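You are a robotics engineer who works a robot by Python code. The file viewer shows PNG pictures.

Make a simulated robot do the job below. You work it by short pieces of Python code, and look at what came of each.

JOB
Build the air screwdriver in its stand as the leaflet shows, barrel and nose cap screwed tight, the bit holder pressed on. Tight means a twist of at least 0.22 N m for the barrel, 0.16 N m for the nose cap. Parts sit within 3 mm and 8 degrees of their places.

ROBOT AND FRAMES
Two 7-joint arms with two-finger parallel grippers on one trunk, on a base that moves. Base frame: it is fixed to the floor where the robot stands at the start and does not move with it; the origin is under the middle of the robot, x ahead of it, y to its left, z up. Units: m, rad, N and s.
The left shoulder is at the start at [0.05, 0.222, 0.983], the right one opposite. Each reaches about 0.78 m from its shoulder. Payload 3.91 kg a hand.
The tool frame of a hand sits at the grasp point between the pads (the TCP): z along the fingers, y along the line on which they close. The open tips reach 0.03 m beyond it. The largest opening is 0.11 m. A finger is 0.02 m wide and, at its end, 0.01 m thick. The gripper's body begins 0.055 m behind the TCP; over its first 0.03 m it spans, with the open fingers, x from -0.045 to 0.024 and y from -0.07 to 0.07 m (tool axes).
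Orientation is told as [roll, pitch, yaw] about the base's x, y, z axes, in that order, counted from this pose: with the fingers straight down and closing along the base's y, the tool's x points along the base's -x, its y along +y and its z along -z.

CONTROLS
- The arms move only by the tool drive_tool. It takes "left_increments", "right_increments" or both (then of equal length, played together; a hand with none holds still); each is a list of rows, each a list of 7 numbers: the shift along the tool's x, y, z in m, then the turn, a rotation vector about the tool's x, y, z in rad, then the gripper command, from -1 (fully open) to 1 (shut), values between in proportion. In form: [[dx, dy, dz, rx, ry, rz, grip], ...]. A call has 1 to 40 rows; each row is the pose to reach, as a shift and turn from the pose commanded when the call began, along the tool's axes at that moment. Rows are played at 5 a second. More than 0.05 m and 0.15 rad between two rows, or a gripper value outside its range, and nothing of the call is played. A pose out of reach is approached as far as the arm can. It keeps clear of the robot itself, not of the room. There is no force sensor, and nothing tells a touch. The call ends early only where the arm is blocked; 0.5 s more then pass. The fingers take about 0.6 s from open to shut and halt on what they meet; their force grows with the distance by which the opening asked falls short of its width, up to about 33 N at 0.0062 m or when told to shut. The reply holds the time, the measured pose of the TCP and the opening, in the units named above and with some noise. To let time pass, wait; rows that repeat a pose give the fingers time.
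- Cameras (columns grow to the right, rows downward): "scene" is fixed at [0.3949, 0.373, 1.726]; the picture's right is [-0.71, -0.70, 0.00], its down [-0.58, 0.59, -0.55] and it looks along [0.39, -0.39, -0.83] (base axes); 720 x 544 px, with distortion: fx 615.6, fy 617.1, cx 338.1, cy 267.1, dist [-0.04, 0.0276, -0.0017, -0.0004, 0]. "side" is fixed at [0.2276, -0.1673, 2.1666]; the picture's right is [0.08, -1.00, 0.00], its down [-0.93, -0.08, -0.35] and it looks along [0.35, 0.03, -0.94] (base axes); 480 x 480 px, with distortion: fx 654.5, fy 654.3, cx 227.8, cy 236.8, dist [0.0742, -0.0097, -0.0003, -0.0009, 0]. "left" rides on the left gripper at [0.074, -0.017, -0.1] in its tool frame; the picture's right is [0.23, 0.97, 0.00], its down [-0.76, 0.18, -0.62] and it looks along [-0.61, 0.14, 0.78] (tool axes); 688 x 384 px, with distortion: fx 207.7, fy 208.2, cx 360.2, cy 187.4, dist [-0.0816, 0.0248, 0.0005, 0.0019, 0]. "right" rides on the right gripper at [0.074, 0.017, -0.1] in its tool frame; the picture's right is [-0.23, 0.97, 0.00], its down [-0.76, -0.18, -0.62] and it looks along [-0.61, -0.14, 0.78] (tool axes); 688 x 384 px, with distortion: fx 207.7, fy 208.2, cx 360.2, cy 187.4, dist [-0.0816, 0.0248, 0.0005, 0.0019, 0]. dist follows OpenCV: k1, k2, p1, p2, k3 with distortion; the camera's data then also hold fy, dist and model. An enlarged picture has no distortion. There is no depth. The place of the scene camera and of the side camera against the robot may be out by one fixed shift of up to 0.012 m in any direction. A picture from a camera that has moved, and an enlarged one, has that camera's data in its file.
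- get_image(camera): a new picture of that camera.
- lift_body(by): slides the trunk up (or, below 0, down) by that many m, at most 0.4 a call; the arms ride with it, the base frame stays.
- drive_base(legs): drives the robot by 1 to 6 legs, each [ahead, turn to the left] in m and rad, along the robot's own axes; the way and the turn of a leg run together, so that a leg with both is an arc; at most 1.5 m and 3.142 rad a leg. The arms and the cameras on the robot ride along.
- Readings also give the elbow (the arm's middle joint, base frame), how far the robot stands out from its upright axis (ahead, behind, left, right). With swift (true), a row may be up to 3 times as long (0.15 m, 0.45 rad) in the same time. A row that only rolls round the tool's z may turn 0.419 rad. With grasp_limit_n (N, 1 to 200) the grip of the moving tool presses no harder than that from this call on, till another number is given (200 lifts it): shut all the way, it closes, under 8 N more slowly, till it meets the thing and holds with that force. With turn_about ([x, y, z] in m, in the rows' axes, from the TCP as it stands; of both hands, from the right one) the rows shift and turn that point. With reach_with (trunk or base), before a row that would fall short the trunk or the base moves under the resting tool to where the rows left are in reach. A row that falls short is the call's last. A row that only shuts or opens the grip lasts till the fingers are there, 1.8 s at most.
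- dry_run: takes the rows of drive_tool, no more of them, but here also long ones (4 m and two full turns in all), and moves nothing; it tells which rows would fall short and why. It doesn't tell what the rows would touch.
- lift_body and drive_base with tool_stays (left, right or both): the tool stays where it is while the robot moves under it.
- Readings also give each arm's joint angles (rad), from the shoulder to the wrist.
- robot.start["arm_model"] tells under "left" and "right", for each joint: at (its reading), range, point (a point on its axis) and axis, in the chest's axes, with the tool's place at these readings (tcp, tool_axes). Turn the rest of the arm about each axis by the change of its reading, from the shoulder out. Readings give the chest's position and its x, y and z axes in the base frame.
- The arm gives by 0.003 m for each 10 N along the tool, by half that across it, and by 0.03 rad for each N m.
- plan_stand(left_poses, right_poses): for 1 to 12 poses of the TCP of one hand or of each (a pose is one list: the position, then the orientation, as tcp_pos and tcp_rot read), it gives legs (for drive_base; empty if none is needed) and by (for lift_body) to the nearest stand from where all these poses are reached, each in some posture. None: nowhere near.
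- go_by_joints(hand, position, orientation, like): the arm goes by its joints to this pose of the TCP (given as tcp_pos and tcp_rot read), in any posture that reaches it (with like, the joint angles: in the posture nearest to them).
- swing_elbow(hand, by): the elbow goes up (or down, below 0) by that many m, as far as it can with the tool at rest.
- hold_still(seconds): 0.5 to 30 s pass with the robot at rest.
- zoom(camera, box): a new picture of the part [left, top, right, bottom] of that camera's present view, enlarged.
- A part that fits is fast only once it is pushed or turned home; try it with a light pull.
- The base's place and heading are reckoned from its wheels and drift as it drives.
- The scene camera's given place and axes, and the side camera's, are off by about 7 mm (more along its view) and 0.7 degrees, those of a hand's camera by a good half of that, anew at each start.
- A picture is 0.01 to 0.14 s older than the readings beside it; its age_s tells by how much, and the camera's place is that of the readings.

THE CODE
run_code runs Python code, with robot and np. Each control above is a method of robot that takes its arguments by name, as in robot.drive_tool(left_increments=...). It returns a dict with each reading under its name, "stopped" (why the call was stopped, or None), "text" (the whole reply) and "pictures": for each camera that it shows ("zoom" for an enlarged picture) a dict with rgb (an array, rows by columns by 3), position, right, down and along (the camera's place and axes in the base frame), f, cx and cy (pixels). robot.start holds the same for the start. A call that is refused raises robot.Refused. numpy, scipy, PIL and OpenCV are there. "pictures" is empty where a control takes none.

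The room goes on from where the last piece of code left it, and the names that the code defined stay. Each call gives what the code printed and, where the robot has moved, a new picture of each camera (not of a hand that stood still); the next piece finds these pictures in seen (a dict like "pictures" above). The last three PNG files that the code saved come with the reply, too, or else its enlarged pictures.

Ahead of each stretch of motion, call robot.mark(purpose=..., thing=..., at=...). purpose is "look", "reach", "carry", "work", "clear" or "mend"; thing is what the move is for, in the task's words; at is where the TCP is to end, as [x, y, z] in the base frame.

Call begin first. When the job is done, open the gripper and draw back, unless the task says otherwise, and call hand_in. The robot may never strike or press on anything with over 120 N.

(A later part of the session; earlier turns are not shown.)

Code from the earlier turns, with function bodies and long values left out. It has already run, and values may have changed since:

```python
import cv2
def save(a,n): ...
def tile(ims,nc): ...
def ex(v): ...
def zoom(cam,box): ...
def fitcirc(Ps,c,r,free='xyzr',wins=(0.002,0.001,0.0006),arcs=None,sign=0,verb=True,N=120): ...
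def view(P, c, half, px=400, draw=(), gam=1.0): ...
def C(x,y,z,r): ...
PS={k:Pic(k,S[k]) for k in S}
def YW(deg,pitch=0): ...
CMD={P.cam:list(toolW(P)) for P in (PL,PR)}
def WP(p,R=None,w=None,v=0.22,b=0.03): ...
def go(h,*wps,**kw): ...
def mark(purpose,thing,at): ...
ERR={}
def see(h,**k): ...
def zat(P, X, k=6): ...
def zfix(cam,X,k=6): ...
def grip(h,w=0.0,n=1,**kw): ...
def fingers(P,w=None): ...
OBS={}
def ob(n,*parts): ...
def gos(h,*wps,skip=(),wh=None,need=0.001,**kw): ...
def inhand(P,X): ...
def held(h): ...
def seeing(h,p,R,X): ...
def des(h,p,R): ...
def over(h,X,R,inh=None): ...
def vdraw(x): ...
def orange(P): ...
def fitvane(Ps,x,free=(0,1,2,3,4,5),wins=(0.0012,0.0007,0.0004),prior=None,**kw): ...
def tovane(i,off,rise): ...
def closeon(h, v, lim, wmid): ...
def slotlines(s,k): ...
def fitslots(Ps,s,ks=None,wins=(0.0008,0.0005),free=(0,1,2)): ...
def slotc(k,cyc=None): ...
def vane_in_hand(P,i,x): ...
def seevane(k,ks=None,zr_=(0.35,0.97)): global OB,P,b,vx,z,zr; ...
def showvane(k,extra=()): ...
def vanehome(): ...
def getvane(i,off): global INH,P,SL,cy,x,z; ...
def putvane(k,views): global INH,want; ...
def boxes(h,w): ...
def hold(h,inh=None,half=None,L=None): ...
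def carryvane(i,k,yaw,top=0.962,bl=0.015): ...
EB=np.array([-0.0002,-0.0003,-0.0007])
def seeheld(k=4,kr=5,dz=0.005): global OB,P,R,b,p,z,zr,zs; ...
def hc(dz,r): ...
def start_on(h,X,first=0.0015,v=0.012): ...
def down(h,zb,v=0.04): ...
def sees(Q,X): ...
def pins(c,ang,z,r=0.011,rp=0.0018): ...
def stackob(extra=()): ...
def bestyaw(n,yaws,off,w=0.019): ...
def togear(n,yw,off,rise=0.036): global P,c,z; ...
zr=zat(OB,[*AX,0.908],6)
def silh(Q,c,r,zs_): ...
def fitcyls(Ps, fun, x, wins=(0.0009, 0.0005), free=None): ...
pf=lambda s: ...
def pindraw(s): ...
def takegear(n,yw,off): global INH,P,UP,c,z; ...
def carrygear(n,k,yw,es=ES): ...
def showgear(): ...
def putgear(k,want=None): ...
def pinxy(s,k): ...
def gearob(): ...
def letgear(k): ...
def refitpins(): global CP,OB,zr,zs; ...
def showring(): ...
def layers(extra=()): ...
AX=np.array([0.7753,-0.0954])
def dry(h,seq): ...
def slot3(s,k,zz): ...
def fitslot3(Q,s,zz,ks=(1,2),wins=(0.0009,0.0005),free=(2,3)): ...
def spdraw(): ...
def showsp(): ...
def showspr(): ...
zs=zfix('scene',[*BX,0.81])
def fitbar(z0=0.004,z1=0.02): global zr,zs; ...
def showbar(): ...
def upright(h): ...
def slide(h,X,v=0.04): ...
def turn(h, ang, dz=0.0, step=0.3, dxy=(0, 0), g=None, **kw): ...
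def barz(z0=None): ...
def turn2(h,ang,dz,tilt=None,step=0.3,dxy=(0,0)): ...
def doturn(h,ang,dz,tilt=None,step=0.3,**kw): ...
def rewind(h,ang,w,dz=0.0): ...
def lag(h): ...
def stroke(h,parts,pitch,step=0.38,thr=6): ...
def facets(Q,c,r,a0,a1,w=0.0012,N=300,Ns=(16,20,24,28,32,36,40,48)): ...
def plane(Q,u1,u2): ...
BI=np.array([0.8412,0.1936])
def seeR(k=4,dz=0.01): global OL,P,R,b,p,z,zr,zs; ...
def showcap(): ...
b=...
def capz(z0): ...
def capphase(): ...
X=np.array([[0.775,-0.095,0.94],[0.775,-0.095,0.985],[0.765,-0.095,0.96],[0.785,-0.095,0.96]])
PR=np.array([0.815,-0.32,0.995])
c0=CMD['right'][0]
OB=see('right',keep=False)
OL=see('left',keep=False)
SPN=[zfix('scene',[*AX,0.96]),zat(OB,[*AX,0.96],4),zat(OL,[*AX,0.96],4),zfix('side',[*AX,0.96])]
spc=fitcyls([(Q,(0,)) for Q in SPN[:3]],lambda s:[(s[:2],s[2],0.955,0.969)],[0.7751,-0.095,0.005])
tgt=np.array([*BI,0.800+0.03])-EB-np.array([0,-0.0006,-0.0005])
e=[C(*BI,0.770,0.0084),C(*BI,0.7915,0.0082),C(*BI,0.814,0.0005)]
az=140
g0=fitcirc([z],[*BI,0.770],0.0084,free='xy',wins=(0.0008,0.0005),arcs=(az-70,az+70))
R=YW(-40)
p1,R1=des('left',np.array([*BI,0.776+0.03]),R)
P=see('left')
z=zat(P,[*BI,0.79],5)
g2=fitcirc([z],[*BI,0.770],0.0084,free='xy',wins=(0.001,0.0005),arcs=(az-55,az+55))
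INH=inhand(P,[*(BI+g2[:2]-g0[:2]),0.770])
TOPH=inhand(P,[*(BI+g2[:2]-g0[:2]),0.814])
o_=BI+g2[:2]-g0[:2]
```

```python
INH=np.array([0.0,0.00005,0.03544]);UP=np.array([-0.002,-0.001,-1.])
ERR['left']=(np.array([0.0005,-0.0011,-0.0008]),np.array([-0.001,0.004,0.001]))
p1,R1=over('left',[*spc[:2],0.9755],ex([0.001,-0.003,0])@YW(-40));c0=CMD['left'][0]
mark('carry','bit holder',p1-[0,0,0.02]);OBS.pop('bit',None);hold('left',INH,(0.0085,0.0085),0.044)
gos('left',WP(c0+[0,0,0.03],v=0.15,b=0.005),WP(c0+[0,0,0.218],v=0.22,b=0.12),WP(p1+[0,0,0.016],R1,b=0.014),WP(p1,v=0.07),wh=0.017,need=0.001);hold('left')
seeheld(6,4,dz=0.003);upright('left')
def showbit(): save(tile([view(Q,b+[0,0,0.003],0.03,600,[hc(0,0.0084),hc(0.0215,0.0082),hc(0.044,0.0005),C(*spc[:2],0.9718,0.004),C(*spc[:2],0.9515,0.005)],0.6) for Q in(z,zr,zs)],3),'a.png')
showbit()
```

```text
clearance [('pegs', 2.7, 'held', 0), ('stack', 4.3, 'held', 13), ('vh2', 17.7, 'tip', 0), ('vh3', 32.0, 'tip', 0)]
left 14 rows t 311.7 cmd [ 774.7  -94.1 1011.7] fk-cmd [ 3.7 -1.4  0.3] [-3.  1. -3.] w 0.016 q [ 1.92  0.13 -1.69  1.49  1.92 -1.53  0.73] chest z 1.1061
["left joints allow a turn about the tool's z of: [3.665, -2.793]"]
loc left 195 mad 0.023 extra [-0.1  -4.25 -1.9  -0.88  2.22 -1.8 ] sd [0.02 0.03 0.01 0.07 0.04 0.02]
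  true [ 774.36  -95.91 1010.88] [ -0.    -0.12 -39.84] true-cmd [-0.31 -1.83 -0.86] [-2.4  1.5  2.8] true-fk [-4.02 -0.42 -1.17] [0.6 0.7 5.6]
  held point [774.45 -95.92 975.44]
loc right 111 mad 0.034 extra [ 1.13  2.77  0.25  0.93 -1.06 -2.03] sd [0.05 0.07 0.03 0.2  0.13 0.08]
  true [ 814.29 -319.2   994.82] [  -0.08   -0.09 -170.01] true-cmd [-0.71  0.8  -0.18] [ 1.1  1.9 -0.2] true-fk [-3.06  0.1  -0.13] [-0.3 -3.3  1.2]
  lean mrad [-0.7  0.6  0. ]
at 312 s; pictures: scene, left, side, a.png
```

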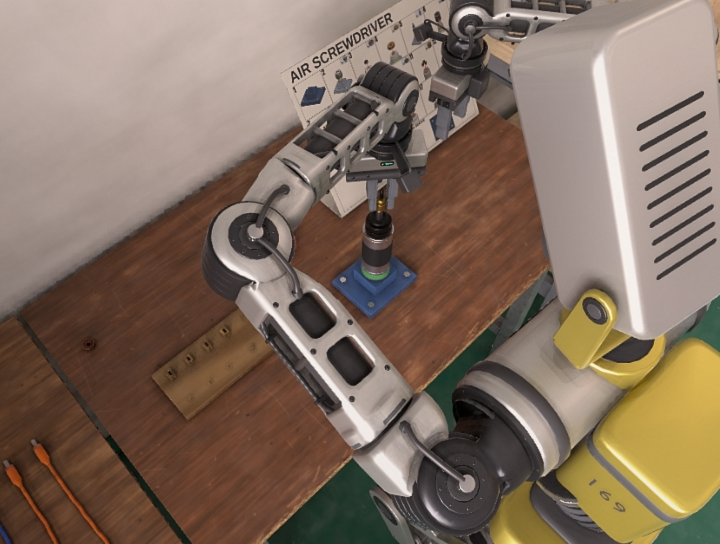

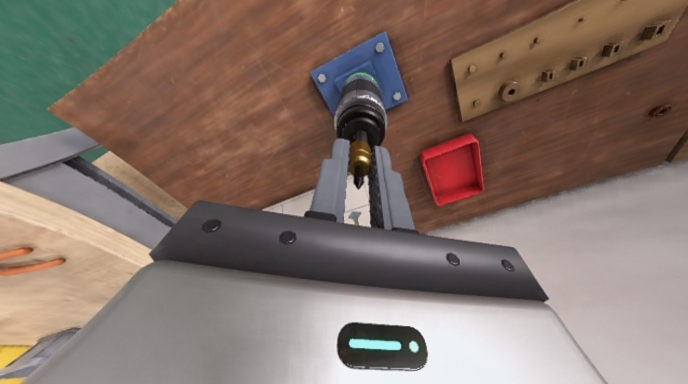

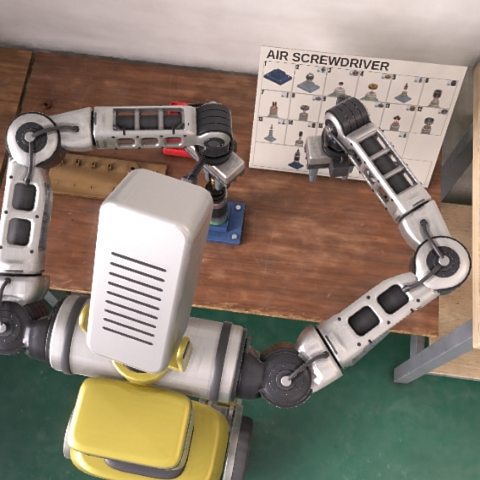

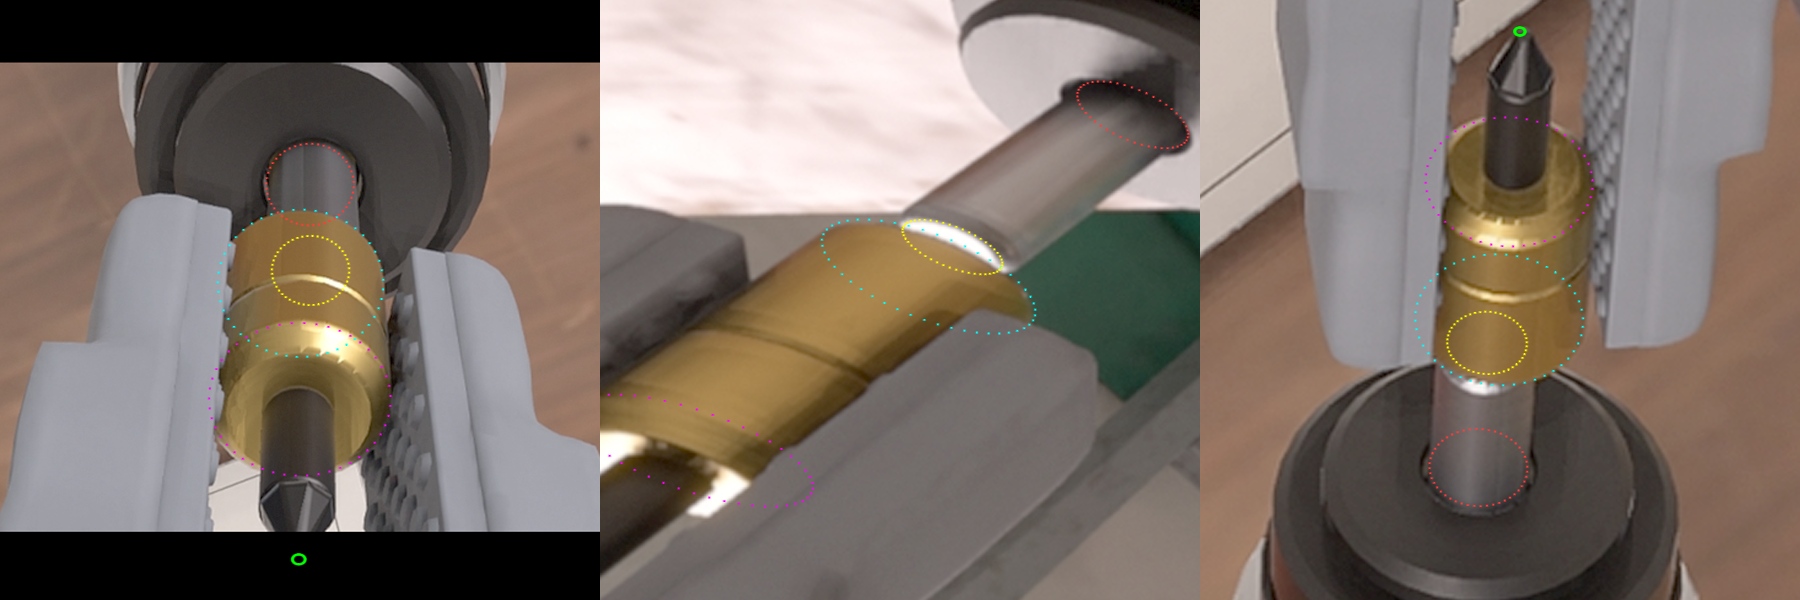

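```python
E0=ERR['left'][0][2]
ok=start_on('left',[spc[0]-0.0001,spc[1]-0.0001,0.968],first=0.002,v=0.011)
seeheld(5,4,dz=0.006);upright('left');showbit();print(ok)
```

```text
left 4 rows t 312.9 cmd [ 775.3  -93.4 1004.3] fk-cmd [ 4.  -1.1  1.1] [-2.  2. -3.] w 0.016 q [ 1.91  0.13 -1.7   1.5   1.92 -1.52  0.73] chest z 1.1061
["left joints allow a turn about the tool's z of: [3.665, -2.793]"]
loc left 192 mad 0.022 extra [ 0.75 -4.43 -1.6  -1.29  2.37 -1.15] sd [0.02 0.03 0.01 0.07 0.04 0.02]
  true [ 775.19  -94.86 1004.18] [ -0.    -0.06 -39.87] true-cmd [-0.1  -1.46 -0.11] [-1.8  2.2  2.2] true-fk [-4.12 -0.41 -1.26] [ 0.3 -0.1  5. ]
  held point [775.25 -94.84 968.74]
  held back by 0.74
loc left 193 mad 0.023 extra [ 0.72 -4.46 -1.6  -1.35  2.41 -1.14] sd [0.02 0.03 0.01 0.08 0.04 0.02]
  true [ 775.17  -94.87 1004.17] [ -0.    -0.07 -39.87] true-cmd [-0.12 -1.47 -0.13] [-1.8  2.1  2.2] true-fk [-4.14 -0.42 -1.27] [ 0.3 -0.2  5. ]
  held point [775.23 -94.86 968.73]
loc right 111 mad 0.036 extra [ 1.17  2.81  0.24  0.98 -1.18 -2.06] sd [0.06 0.08 0.03 0.21 0.14 0.08]
  true [ 814.18 -319.3   994.84] [  -0.09   -0.09 -170.03] true-cmd [-0.82  0.7  -0.16] [ 1.3  1.8 -0.5] true-fk [-3.01  0.37 -0.14] [-0.4 -3.3  1.9]
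  lean mrad [-1.3 -0.   0. ]
True
at 313 s; pictures: scene, left, side, a.png
```

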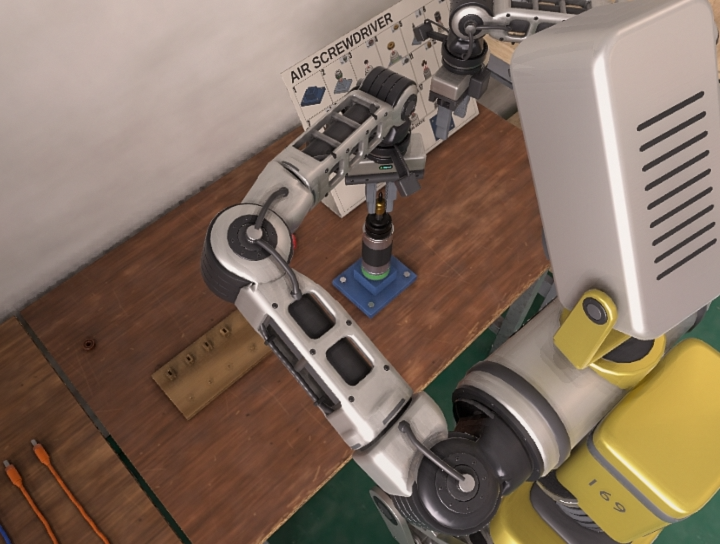

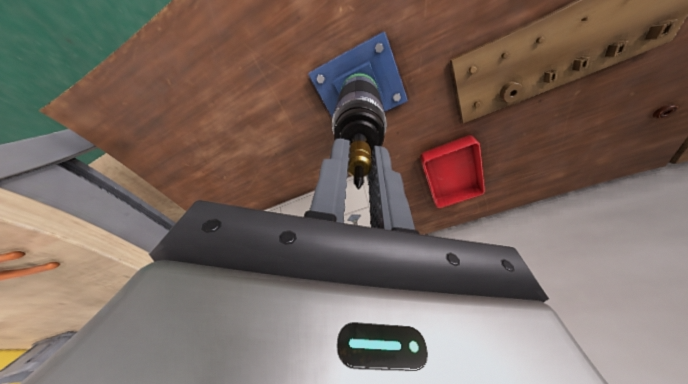

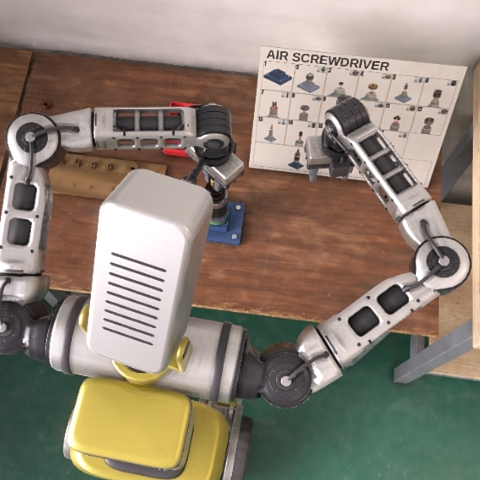

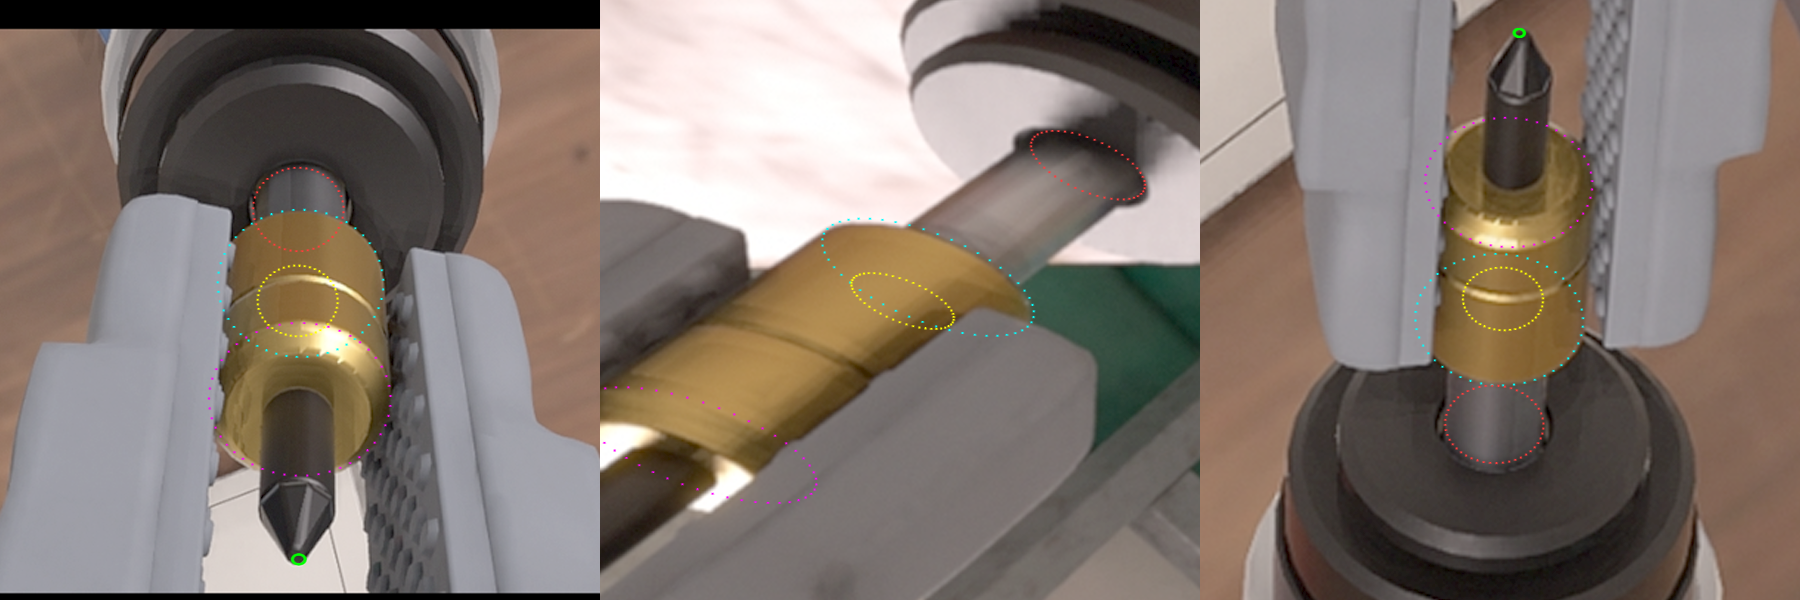

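```python
mark('work','bit holder',CMD['left'][0]-[0,0,0.013])
E0=-0.0007;LOG=[]
for k in range(5):
    go('left',WP(CMD['left'][0]-[0,0,0.005],v=0.018));P,b=held('left');d=ERR['left'][0][2]-E0;LOG.append((b[2],d));print('  foot',round(b[2]*1000,2),'give',round(d*1000,2),'N',round(d/0.0003,1))
    if d>0.0035: break
seeheld(5,4,dz=0.006);showbit()
```

```text
left 2 rows t 313.7 cmd [775.3 -93.4 999.3] fk-cmd [ 4.4 -0.4  1.8] [-2.  2. -0.] w 0.016 q [ 1.91  0.14 -1.7   1.5   1.91 -1.51  0.74] chest z 1.1061
["left joints allow a turn about the tool's z of: [3.665, -2.793]"]
loc left 189 mad 0.025 extra [ 0.11 -3.61 -2.25 -1.04  3.1  -0.72] sd [0.02 0.03 0.01 0.08 0.04 0.02]
  true [ 775.11  -94.64 1000.  ] [ -0.01  -0.07 -39.87] true-cmd [-0.18 -1.24  0.71] [-2.   2.2  2.3] true-fk [-4.56 -0.8  -1.11] [-0.3  0.1  2.6]
  held point [775.17 -94.64 964.56]
  foot 964.56 give 1.41 N 4.7
left 2 rows t 314.5 cmd [775.3 -93.4 994.3] fk-cmd [ 4.4 -1.   4.3] [-4. -1. -2.] w 0.016 q [ 1.9   0.14 -1.71  1.5   1.9  -1.5   0.74] chest z 1.1061
["left joints allow a turn about the tool's z of: [3.665, -2.793]"]
loc left 187 mad 0.022 extra [ 1.7  -2.59 -2.66  0.56  2.16 -2.24] sd [0.02 0.03 0.01 0.07 0.03 0.02]
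  true [775.05 -94.89 997.44] [  0.    -0.22 -39.84] true-cmd [-0.24 -1.49  3.14] [-3.4  0.   2.7] true-fk [-4.64 -0.5  -1.14] [1.  0.8 4.7]
  held point [775.19 -94.94 962.  ]
  foot 962.0 give 3.84 N 12.8
loc left 187 mad 0.022 extra [ 1.7  -2.6  -2.67  0.54  2.16 -2.24] sd [0.02 0.03 0.01 0.07 0.03 0.02]
  true [775.04 -94.89 997.44] [  0.    -0.22 -39.84] true-cmd [-0.24 -1.49  3.14] [-3.4  0.   2.7] true-fk [-4.64 -0.5  -1.14] [1.  0.8 4.7]
  held point [775.18 -94.94 962.  ]
loc right 111 mad 0.039 extra [ 1.25  2.83  0.26  0.99 -1.27 -2.09] sd [0.06 0.08 0.03 0.23 0.15 0.09]
  true [ 813.91 -319.19  994.99] [  -0.08   -0.05 -170.02] true-cmd [-1.09  0.81 -0.01] [ 1.3  1.2 -0.3] true-fk [-3.34  0.17 -0.2 ] [-1.5 -1.9  2. ]
at 314 s; pictures: scene, left, side, a.png
```

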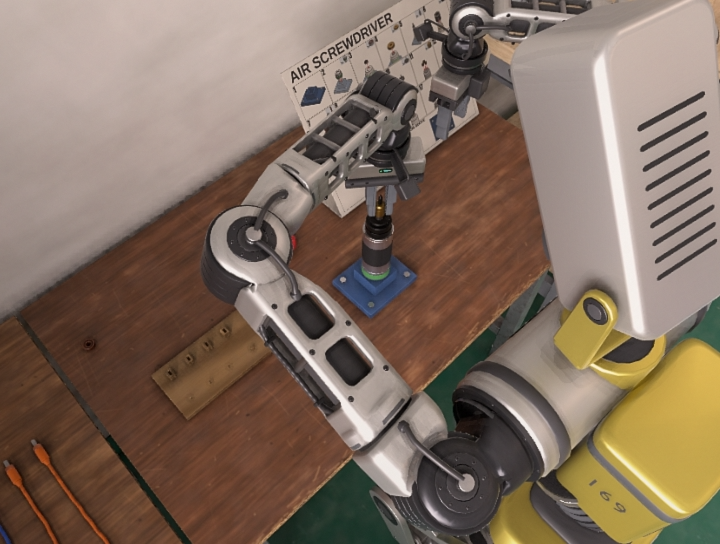

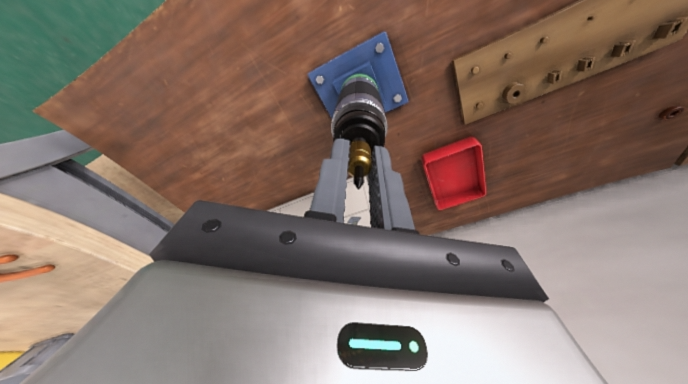

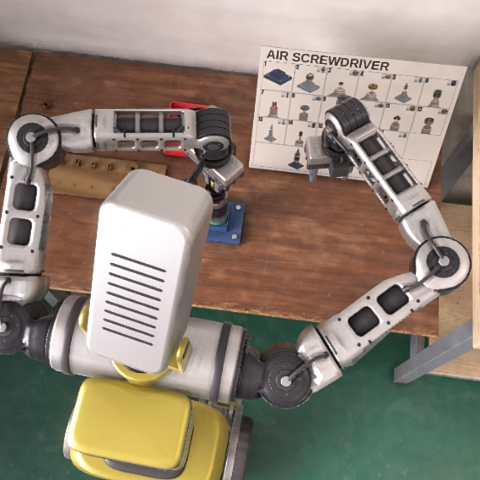

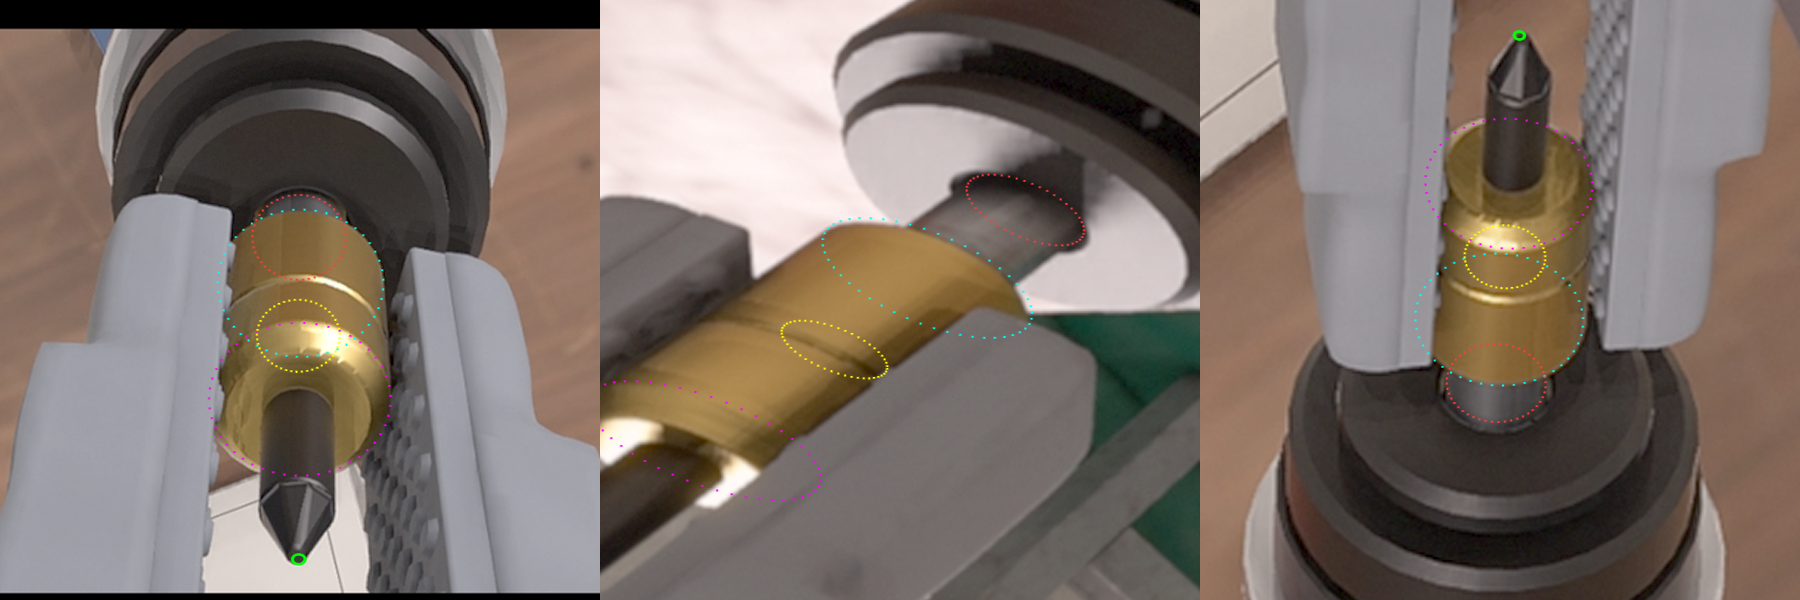

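```python
for k in range(3):
    z0_=b[2];go('left',WP(CMD['left'][0]-[0,0,0.004],v=0.018));P,b=held('left');d=ERR['left'][0][2]-E0;LOG.append((b[2],d));print('  foot',round(b[2]*1000,2),'give',round(d*1000,2),'N',round(d/0.0003,1))
    if d>0.0085 or (d>0.006 and z0_-b[2]<0.0004): break
seeheld(5,4,dz=0.006);showbit()
```

```text
left 2 rows t 315.1 cmd [775.3 -93.4 990.3] fk-cmd [ 4.2 -1.   4.3] [-4. -1. -3.] w 0.016 q [ 1.89  0.14 -1.71  1.51  1.89 -1.5   0.74] chest z 1.106
["left joints allow a turn about the tool's z of: [3.665, -2.793]"]
loc left 184 mad 0.024 extra [ 0.06 -2.5  -2.02 -0.48  0.55 -1.7 ] sd [0.02 0.03 0.01 0.08 0.03 0.02]
  true [775.47 -94.8  993.37] [ -0.02  -0.2  -39.85] true-cmd [ 0.18 -1.4   3.08] [-3.6  0.5  2.6] true-fk [-4.   -0.4  -1.24] [0.  1.3 5.9]
  held point [775.59 -94.85 957.94]
  foot 957.94 give 3.78 N 12.6
left 2 rows t 315.7 cmd [775.3 -93.4 986.3] fk-cmd [ 5.  -2.   7.4] [-6. -2. -4.] w 0.016 q [ 1.89  0.14 -1.71  1.51  1.89 -1.5   0.74] chest z 1.1063
["left joints allow a turn about the tool's z of: [3.665, -2.793]"]
loc left 194 mad 0.02 extra [ 0.84 -4.35 -2.94  1.55  2.53 -0.58] sd [0.02 0.02 0.01 0.06 0.03 0.01]
  true [775.48 -95.02 992.92] [ -0.    -0.36 -39.83] true-cmd [ 0.19 -1.62  6.62] [-5.1 -1.8  2.9] true-fk [-4.84  0.42 -0.8 ] [ 0.7 -0.   6.4]
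  held point [775.68 -95.12 957.48]
  foot 957.48 give 7.32 N 24.4
left 2 rows t 316.4 cmd [775.3 -93.4 982.3] fk-cmd [ 5.6 -1.7  9.6] [-8. -4.  1.] w 0.0161 q [ 1.89  0.14 -1.71  1.51  1.88 -1.49  0.74] chest z 1.1062
["left joints allow a turn about the tool's z of: [3.665, -2.793]"]
loc left 193 mad 0.021 extra [-0.11 -3.63 -2.57  0.5   2.47 -1.74] sd [0.02 0.02 0.01 0.06 0.03 0.02]
  true [775.27 -95.17 990.94] [  0.02  -0.57 -39.8 ] true-cmd [-0.01 -1.78  8.64] [-7.1 -4.8  3.5] true-fk [-5.62 -0.07 -0.91] [ 0.6 -0.9  2.8]
  held point [775.58 -95.35 955.5 ]
  foot 955.5 give 9.34 N 31.1
loc left 192 mad 0.023 extra [-0.11 -3.62 -2.56  0.52  2.48 -1.74] sd [0.02 0.03 0.01 0.07 0.03 0.02]
  true [775.28 -95.18 990.93] [  0.02  -0.57 -39.8 ] true-cmd [-0.01 -1.79  8.64] [-7.1 -4.8  3.5] true-fk [-5.62 -0.08 -0.92] [ 0.7 -0.8  2.8]
  held point [775.59 -95.36 955.49]
loc right 111 mad 0.04 extra [ 2.25  2.34  0.93  0.   -0.63 -1.91] sd [0.06 0.08 0.03 0.23 0.15 0.09]
  true [ 813.44 -319.03  995.15] [  -0.06   -0.04 -170.02] true-cmd [-1.56  0.97  0.15] [ 0.9  0.9 -0.3] true-fk [-4.27  0.85 -0.47] [-1.7 -1.6  2.1]
at 316 s; pictures: scene, left, side, a.png
```

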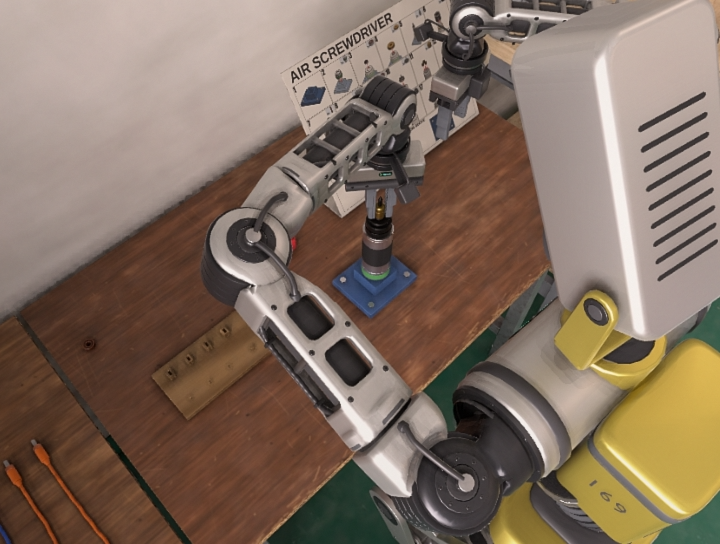

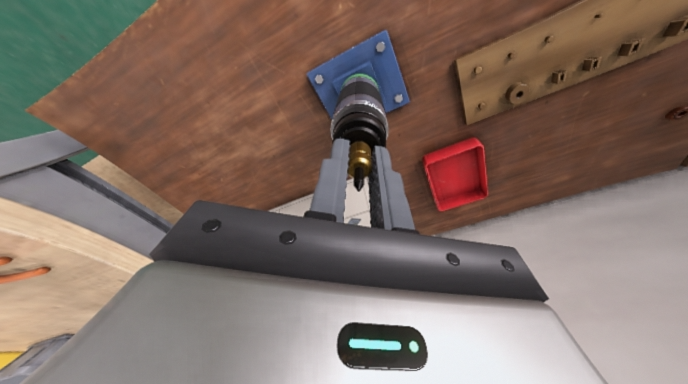

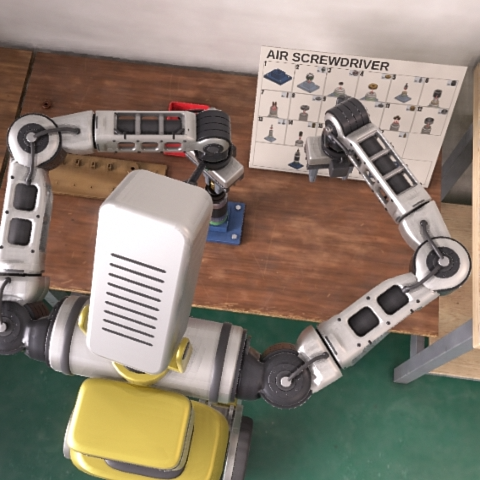

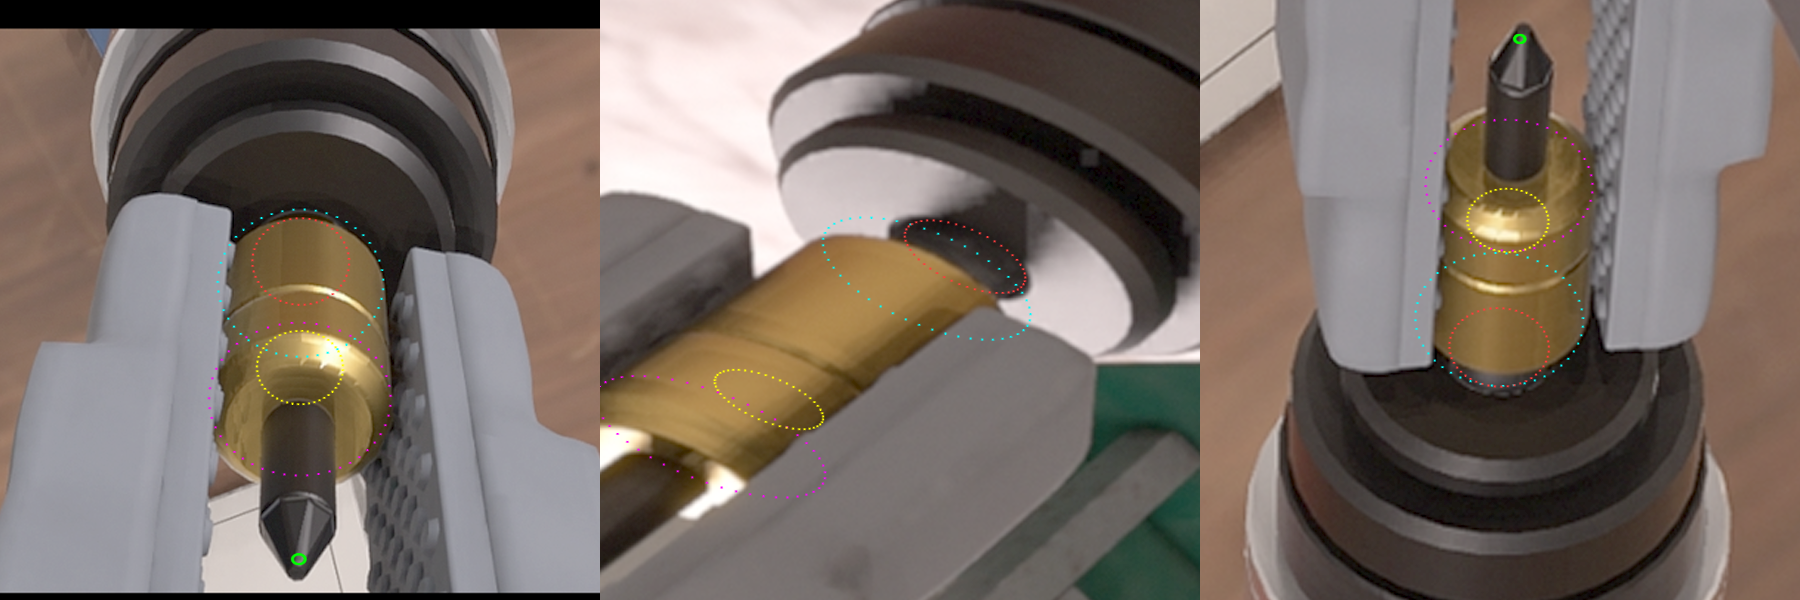

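```python
go('left',WP(CMD['left'][0]+[0,0,0.0092],v=0.03))
seeheld(5,4,dz=0.006)
L1=zoom('side',[283,148,311,176]);L2=zoom('scene',[355,152,399,192]);L3=zoom('side',[372,118,412,158])
print(L1.rgb.shape,L2.rgb.shape)
u1=PS['side'].ray(np.array([[297.,158.]]))
def crop(Q,u,v,s,px=800):
    M=np.array([[px/(2*s),0,px/2-u*px/(2*s)],[0,px/(2*s),px/2-v*px/(2*s)]]);return cv2.warpAffine(Q.rgb,M,(px,px),flags=cv2.INTER_CUBIC)
save(np.hstack([crop(L1,240,235,75),crop(L2,360,272,110)]),'b.png')
showbit()
```

```text
left 2 rows t 317.2 cmd [775.3 -93.4 991.5] fk-cmd [ 6.5 -1.4  2.3] [-1.  3. -2.] w 0.016 q [ 1.89  0.14 -1.71  1.51  1.89 -1.5   0.74] chest z 1.1076
["left joints allow a turn about the tool's z of: [3.665, -2.793]"]
loc left 194 mad 0.022 extra [ 0.56 -1.77 -2.62  0.53  1.38 -3.31] sd [0.02 0.03 0.01 0.06 0.03 0.02]
  true [775.43 -94.93 991.14] [  0.03  -0.07 -39.86] true-cmd [ 0.14 -1.53 -0.35] [-1.4  1.8  2.4] true-fk [-6.33 -0.18 -2.61] [-0.1 -1.1  4.2]
  held point [775.5  -94.91 955.7 ]
loc right 111 mad 0.032 extra [ 1.81  2.93  0.76 -1.61 -0.64 -2.68] sd [0.05 0.07 0.03 0.19 0.12 0.07]
  true [ 814.18 -319.32  994.93] [  -0.09   -0.11 -170.03] true-cmd [-0.82  0.68 -0.07] [ 1.3  2.1 -0.5] true-fk [-5.2   0.95 -1.5 ] [-0.5 -3.1  1.9]
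(480, 480, 3) (546, 720, 3)
at 317 s; pictures: scene, side, b.png, a.png
```

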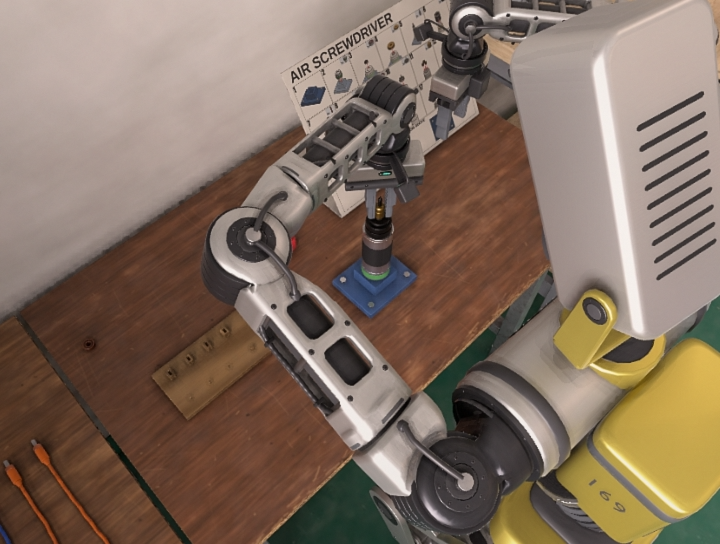

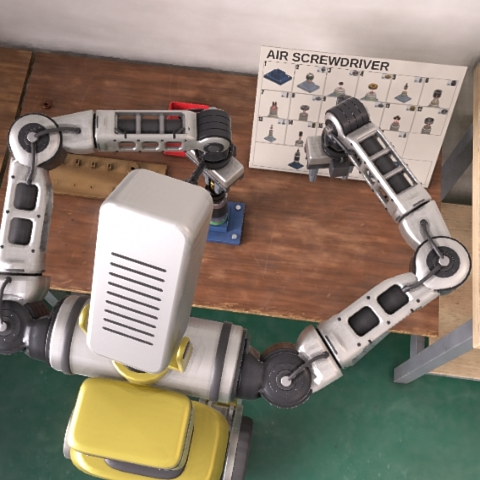

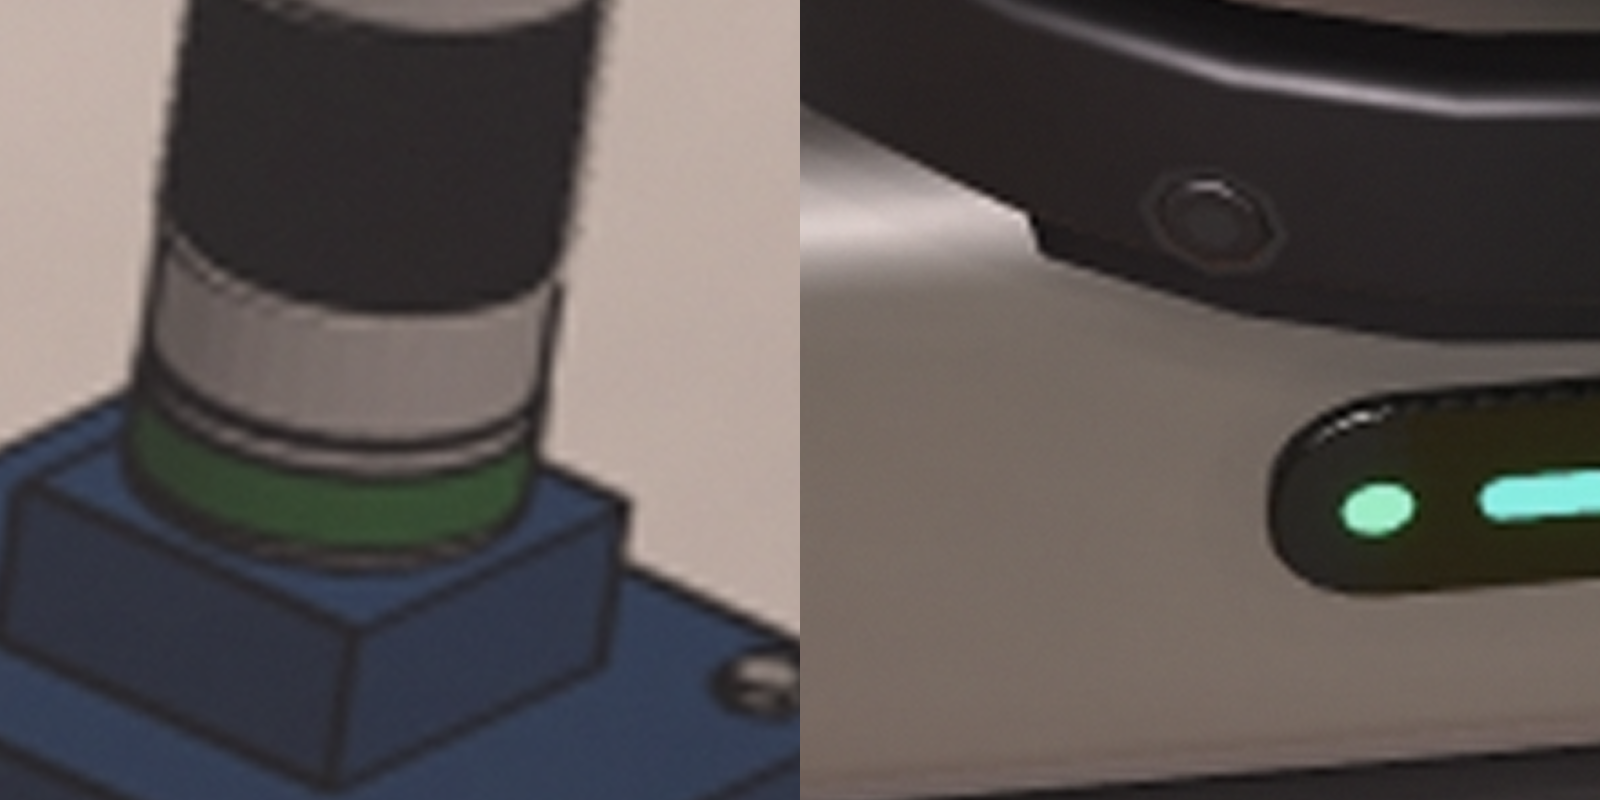

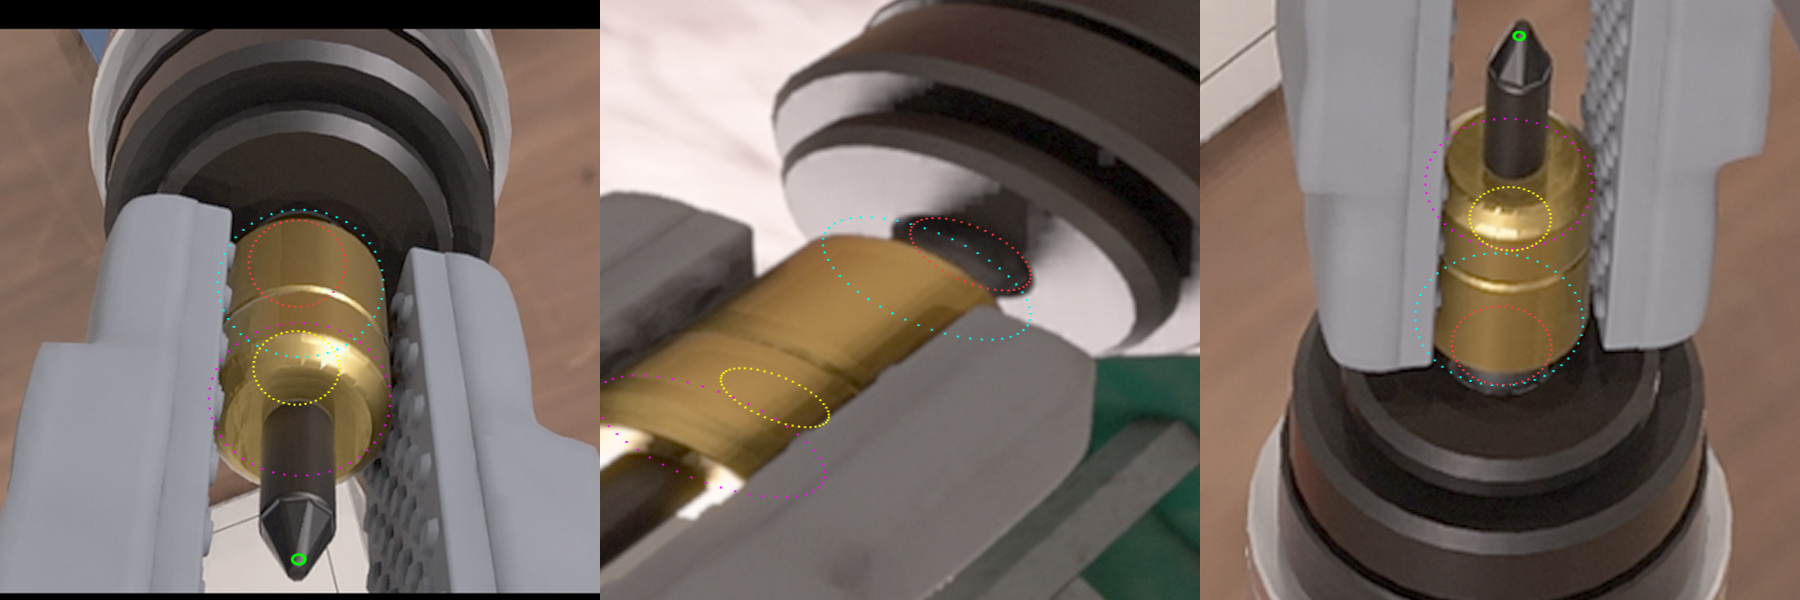

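```python
L1=zoom('side',[257,120,337,200]);print(L1.rgb.shape)
acc=np.mean([zoom('side',[257,120,337,200]).rgb.astype(float) for _ in range(4)],0).astype(np.uint8);L1.rgb=acc
im=crop(L1,245,215,70,1000);im=(255*(im/255.)**0.7).astype(np.uint8)
save(im,'b.png')
```

```text
(480, 480, 3)
at 317 s; pictures: b.png
```

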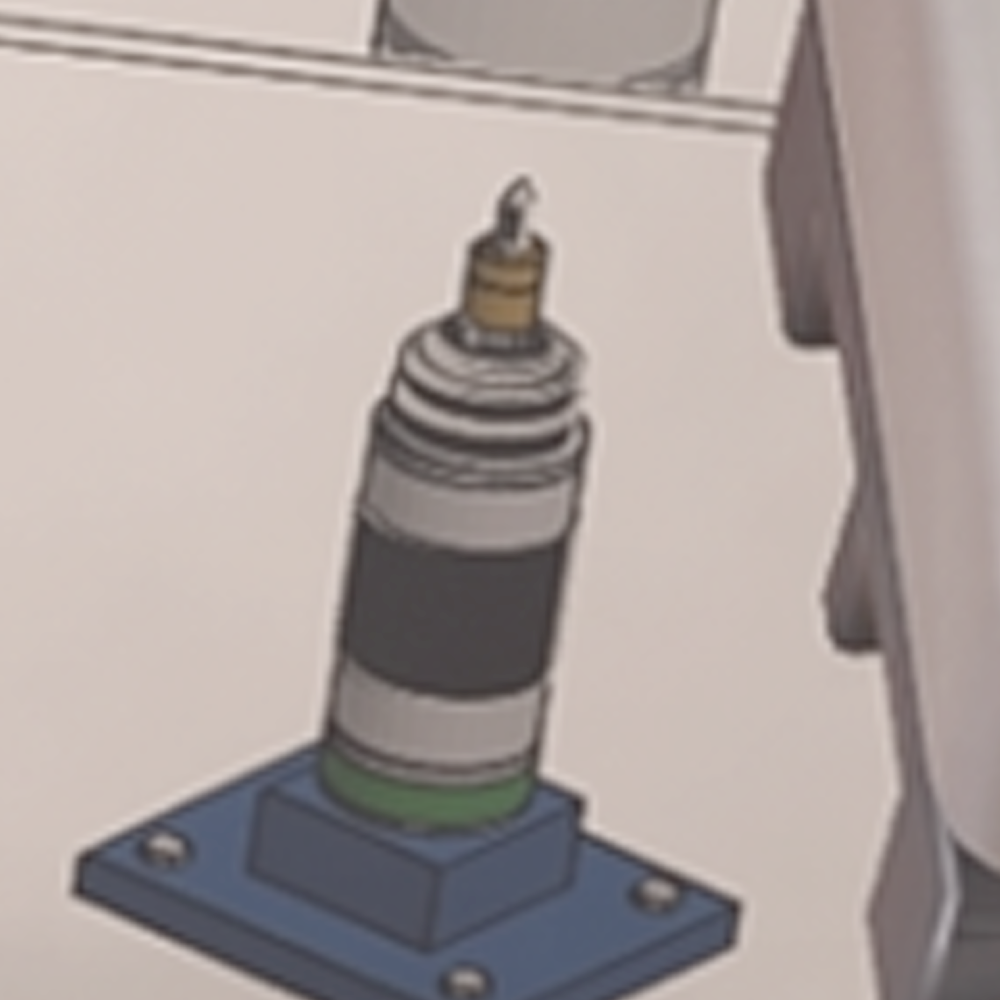

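```python
ob('stack',(775.7,-95.5,760,802,38),(775.1,-94.9,802,924,25.3),(775.1,-94.9,924,945,21.6),(775.1,-94.9,945,951.5,15.6),(775.3,-95.0,951,981.5,8.4),(775.3,-95.0,981,1002,3))
PE=np.array([0.76,0.15,1.03]);mark('clear','bit holder',PE)
grip('left',0.034);c0=CMD['left'][0]
gos('left',WP(c0+[-0.008,0.007,0.055],w=0.05,v=0.2,b=0.02),WP(PE,YW(-40),0.08),need=0.003)
OL=see('left',keep=False);OB=see('right',keep=False)
Xc=[*spc[:2],0.96]
FN=[zfix('scene',[*spc[:2],0.93]),zat(OB,Xc,3),zat(OL,Xc,3)]
hb=fitcyls([(Q,(0,)) for Q in FN],lambda s:[(s[:2],s[2],0.960,0.968)],[*spc[:2],0.0084])
ht=fitcyls([(Q,(0,)) for Q in FN],lambda s:[(s[:2],s[2],0.985,0.993)],[*spc[:2],0.003])
e=[C(*hb[:2],0.9577,0.0084),C(*ht[:2],1.0017,0.0005),C(0.7751,-0.0949,0.9241,0.0215),C(0.7751,-0.0949,0.8482,0.0253)]
save(tile([view(FN[0],[*spc[:2],0.92],0.07,650,e,0.7)]+[view(Q,Xc,0.05,650,e,0.7) for Q in FN[1:]],3),'a.png')
```

```text
left 1 rows t 317.8 cmd [775.3 -93.4 991.5] fk-cmd [ 6.9 -1.3  2.5] [-1.  1. -2.] w 0.034 q [ 1.89  0.14 -1.71  1.51  1.89 -1.5   0.74] chest z 1.1078
["left joints allow a turn about the tool's z of: [3.665, -2.793]"]
  clearance [('stack', 7.8, 'tip', 0), ('leaflet', 221.7, 'tip', 0), ('pegs', 227.3, 'tip', 8), ('vh3', 230.3, 'tip', 8)]
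left 9 rows t 320.4 cmd [ 760.  150. 1030.] fk-cmd [5.8 1.1 2. ] [-3.  0. -4.] w 0.0799 q [ 1.99  0.94 -1.68  2.01  1.9  -1.68  0.47] chest z 1.1081
["left joints allow a turn about the tool's z of: [3.491, -2.618]"]
loc left 166 mad 0.022 extra [-1.71 -3.59 -2.83 -1.    1.21 -0.88] sd [0.02 0.03 0.01 0.07 0.03 0.02]
  true [ 759.18  149.46 1030.02] [ -0.23  -0.06 -39.92] true-cmd [-0.82 -0.54  0.02] [-3.8  1.8  1.4] true-fk [-6.58 -1.63 -1.94] [-0.5  1.3  5. ]
loc right 111 mad 0.033 extra [ 1.89  2.91  0.83 -1.68 -0.74 -2.75] sd [0.05 0.07 0.03 0.19 0.13 0.07]
  true [ 814.26 -319.3   994.77] [  -0.1    -0.1  -170.02] true-cmd [-0.74  0.7  -0.23] [ 1.4  2.  -0.4] true-fk [-4.67 -0.14 -1.37] [-0.5 -0.7  1.3]
  cyl [775.09 -94.96   8.46] mad 0.098 74
  cyl [775.77 -95.88   2.99] mad 0.111 79
at 320 s; pictures: scene, left, side, a.png
```

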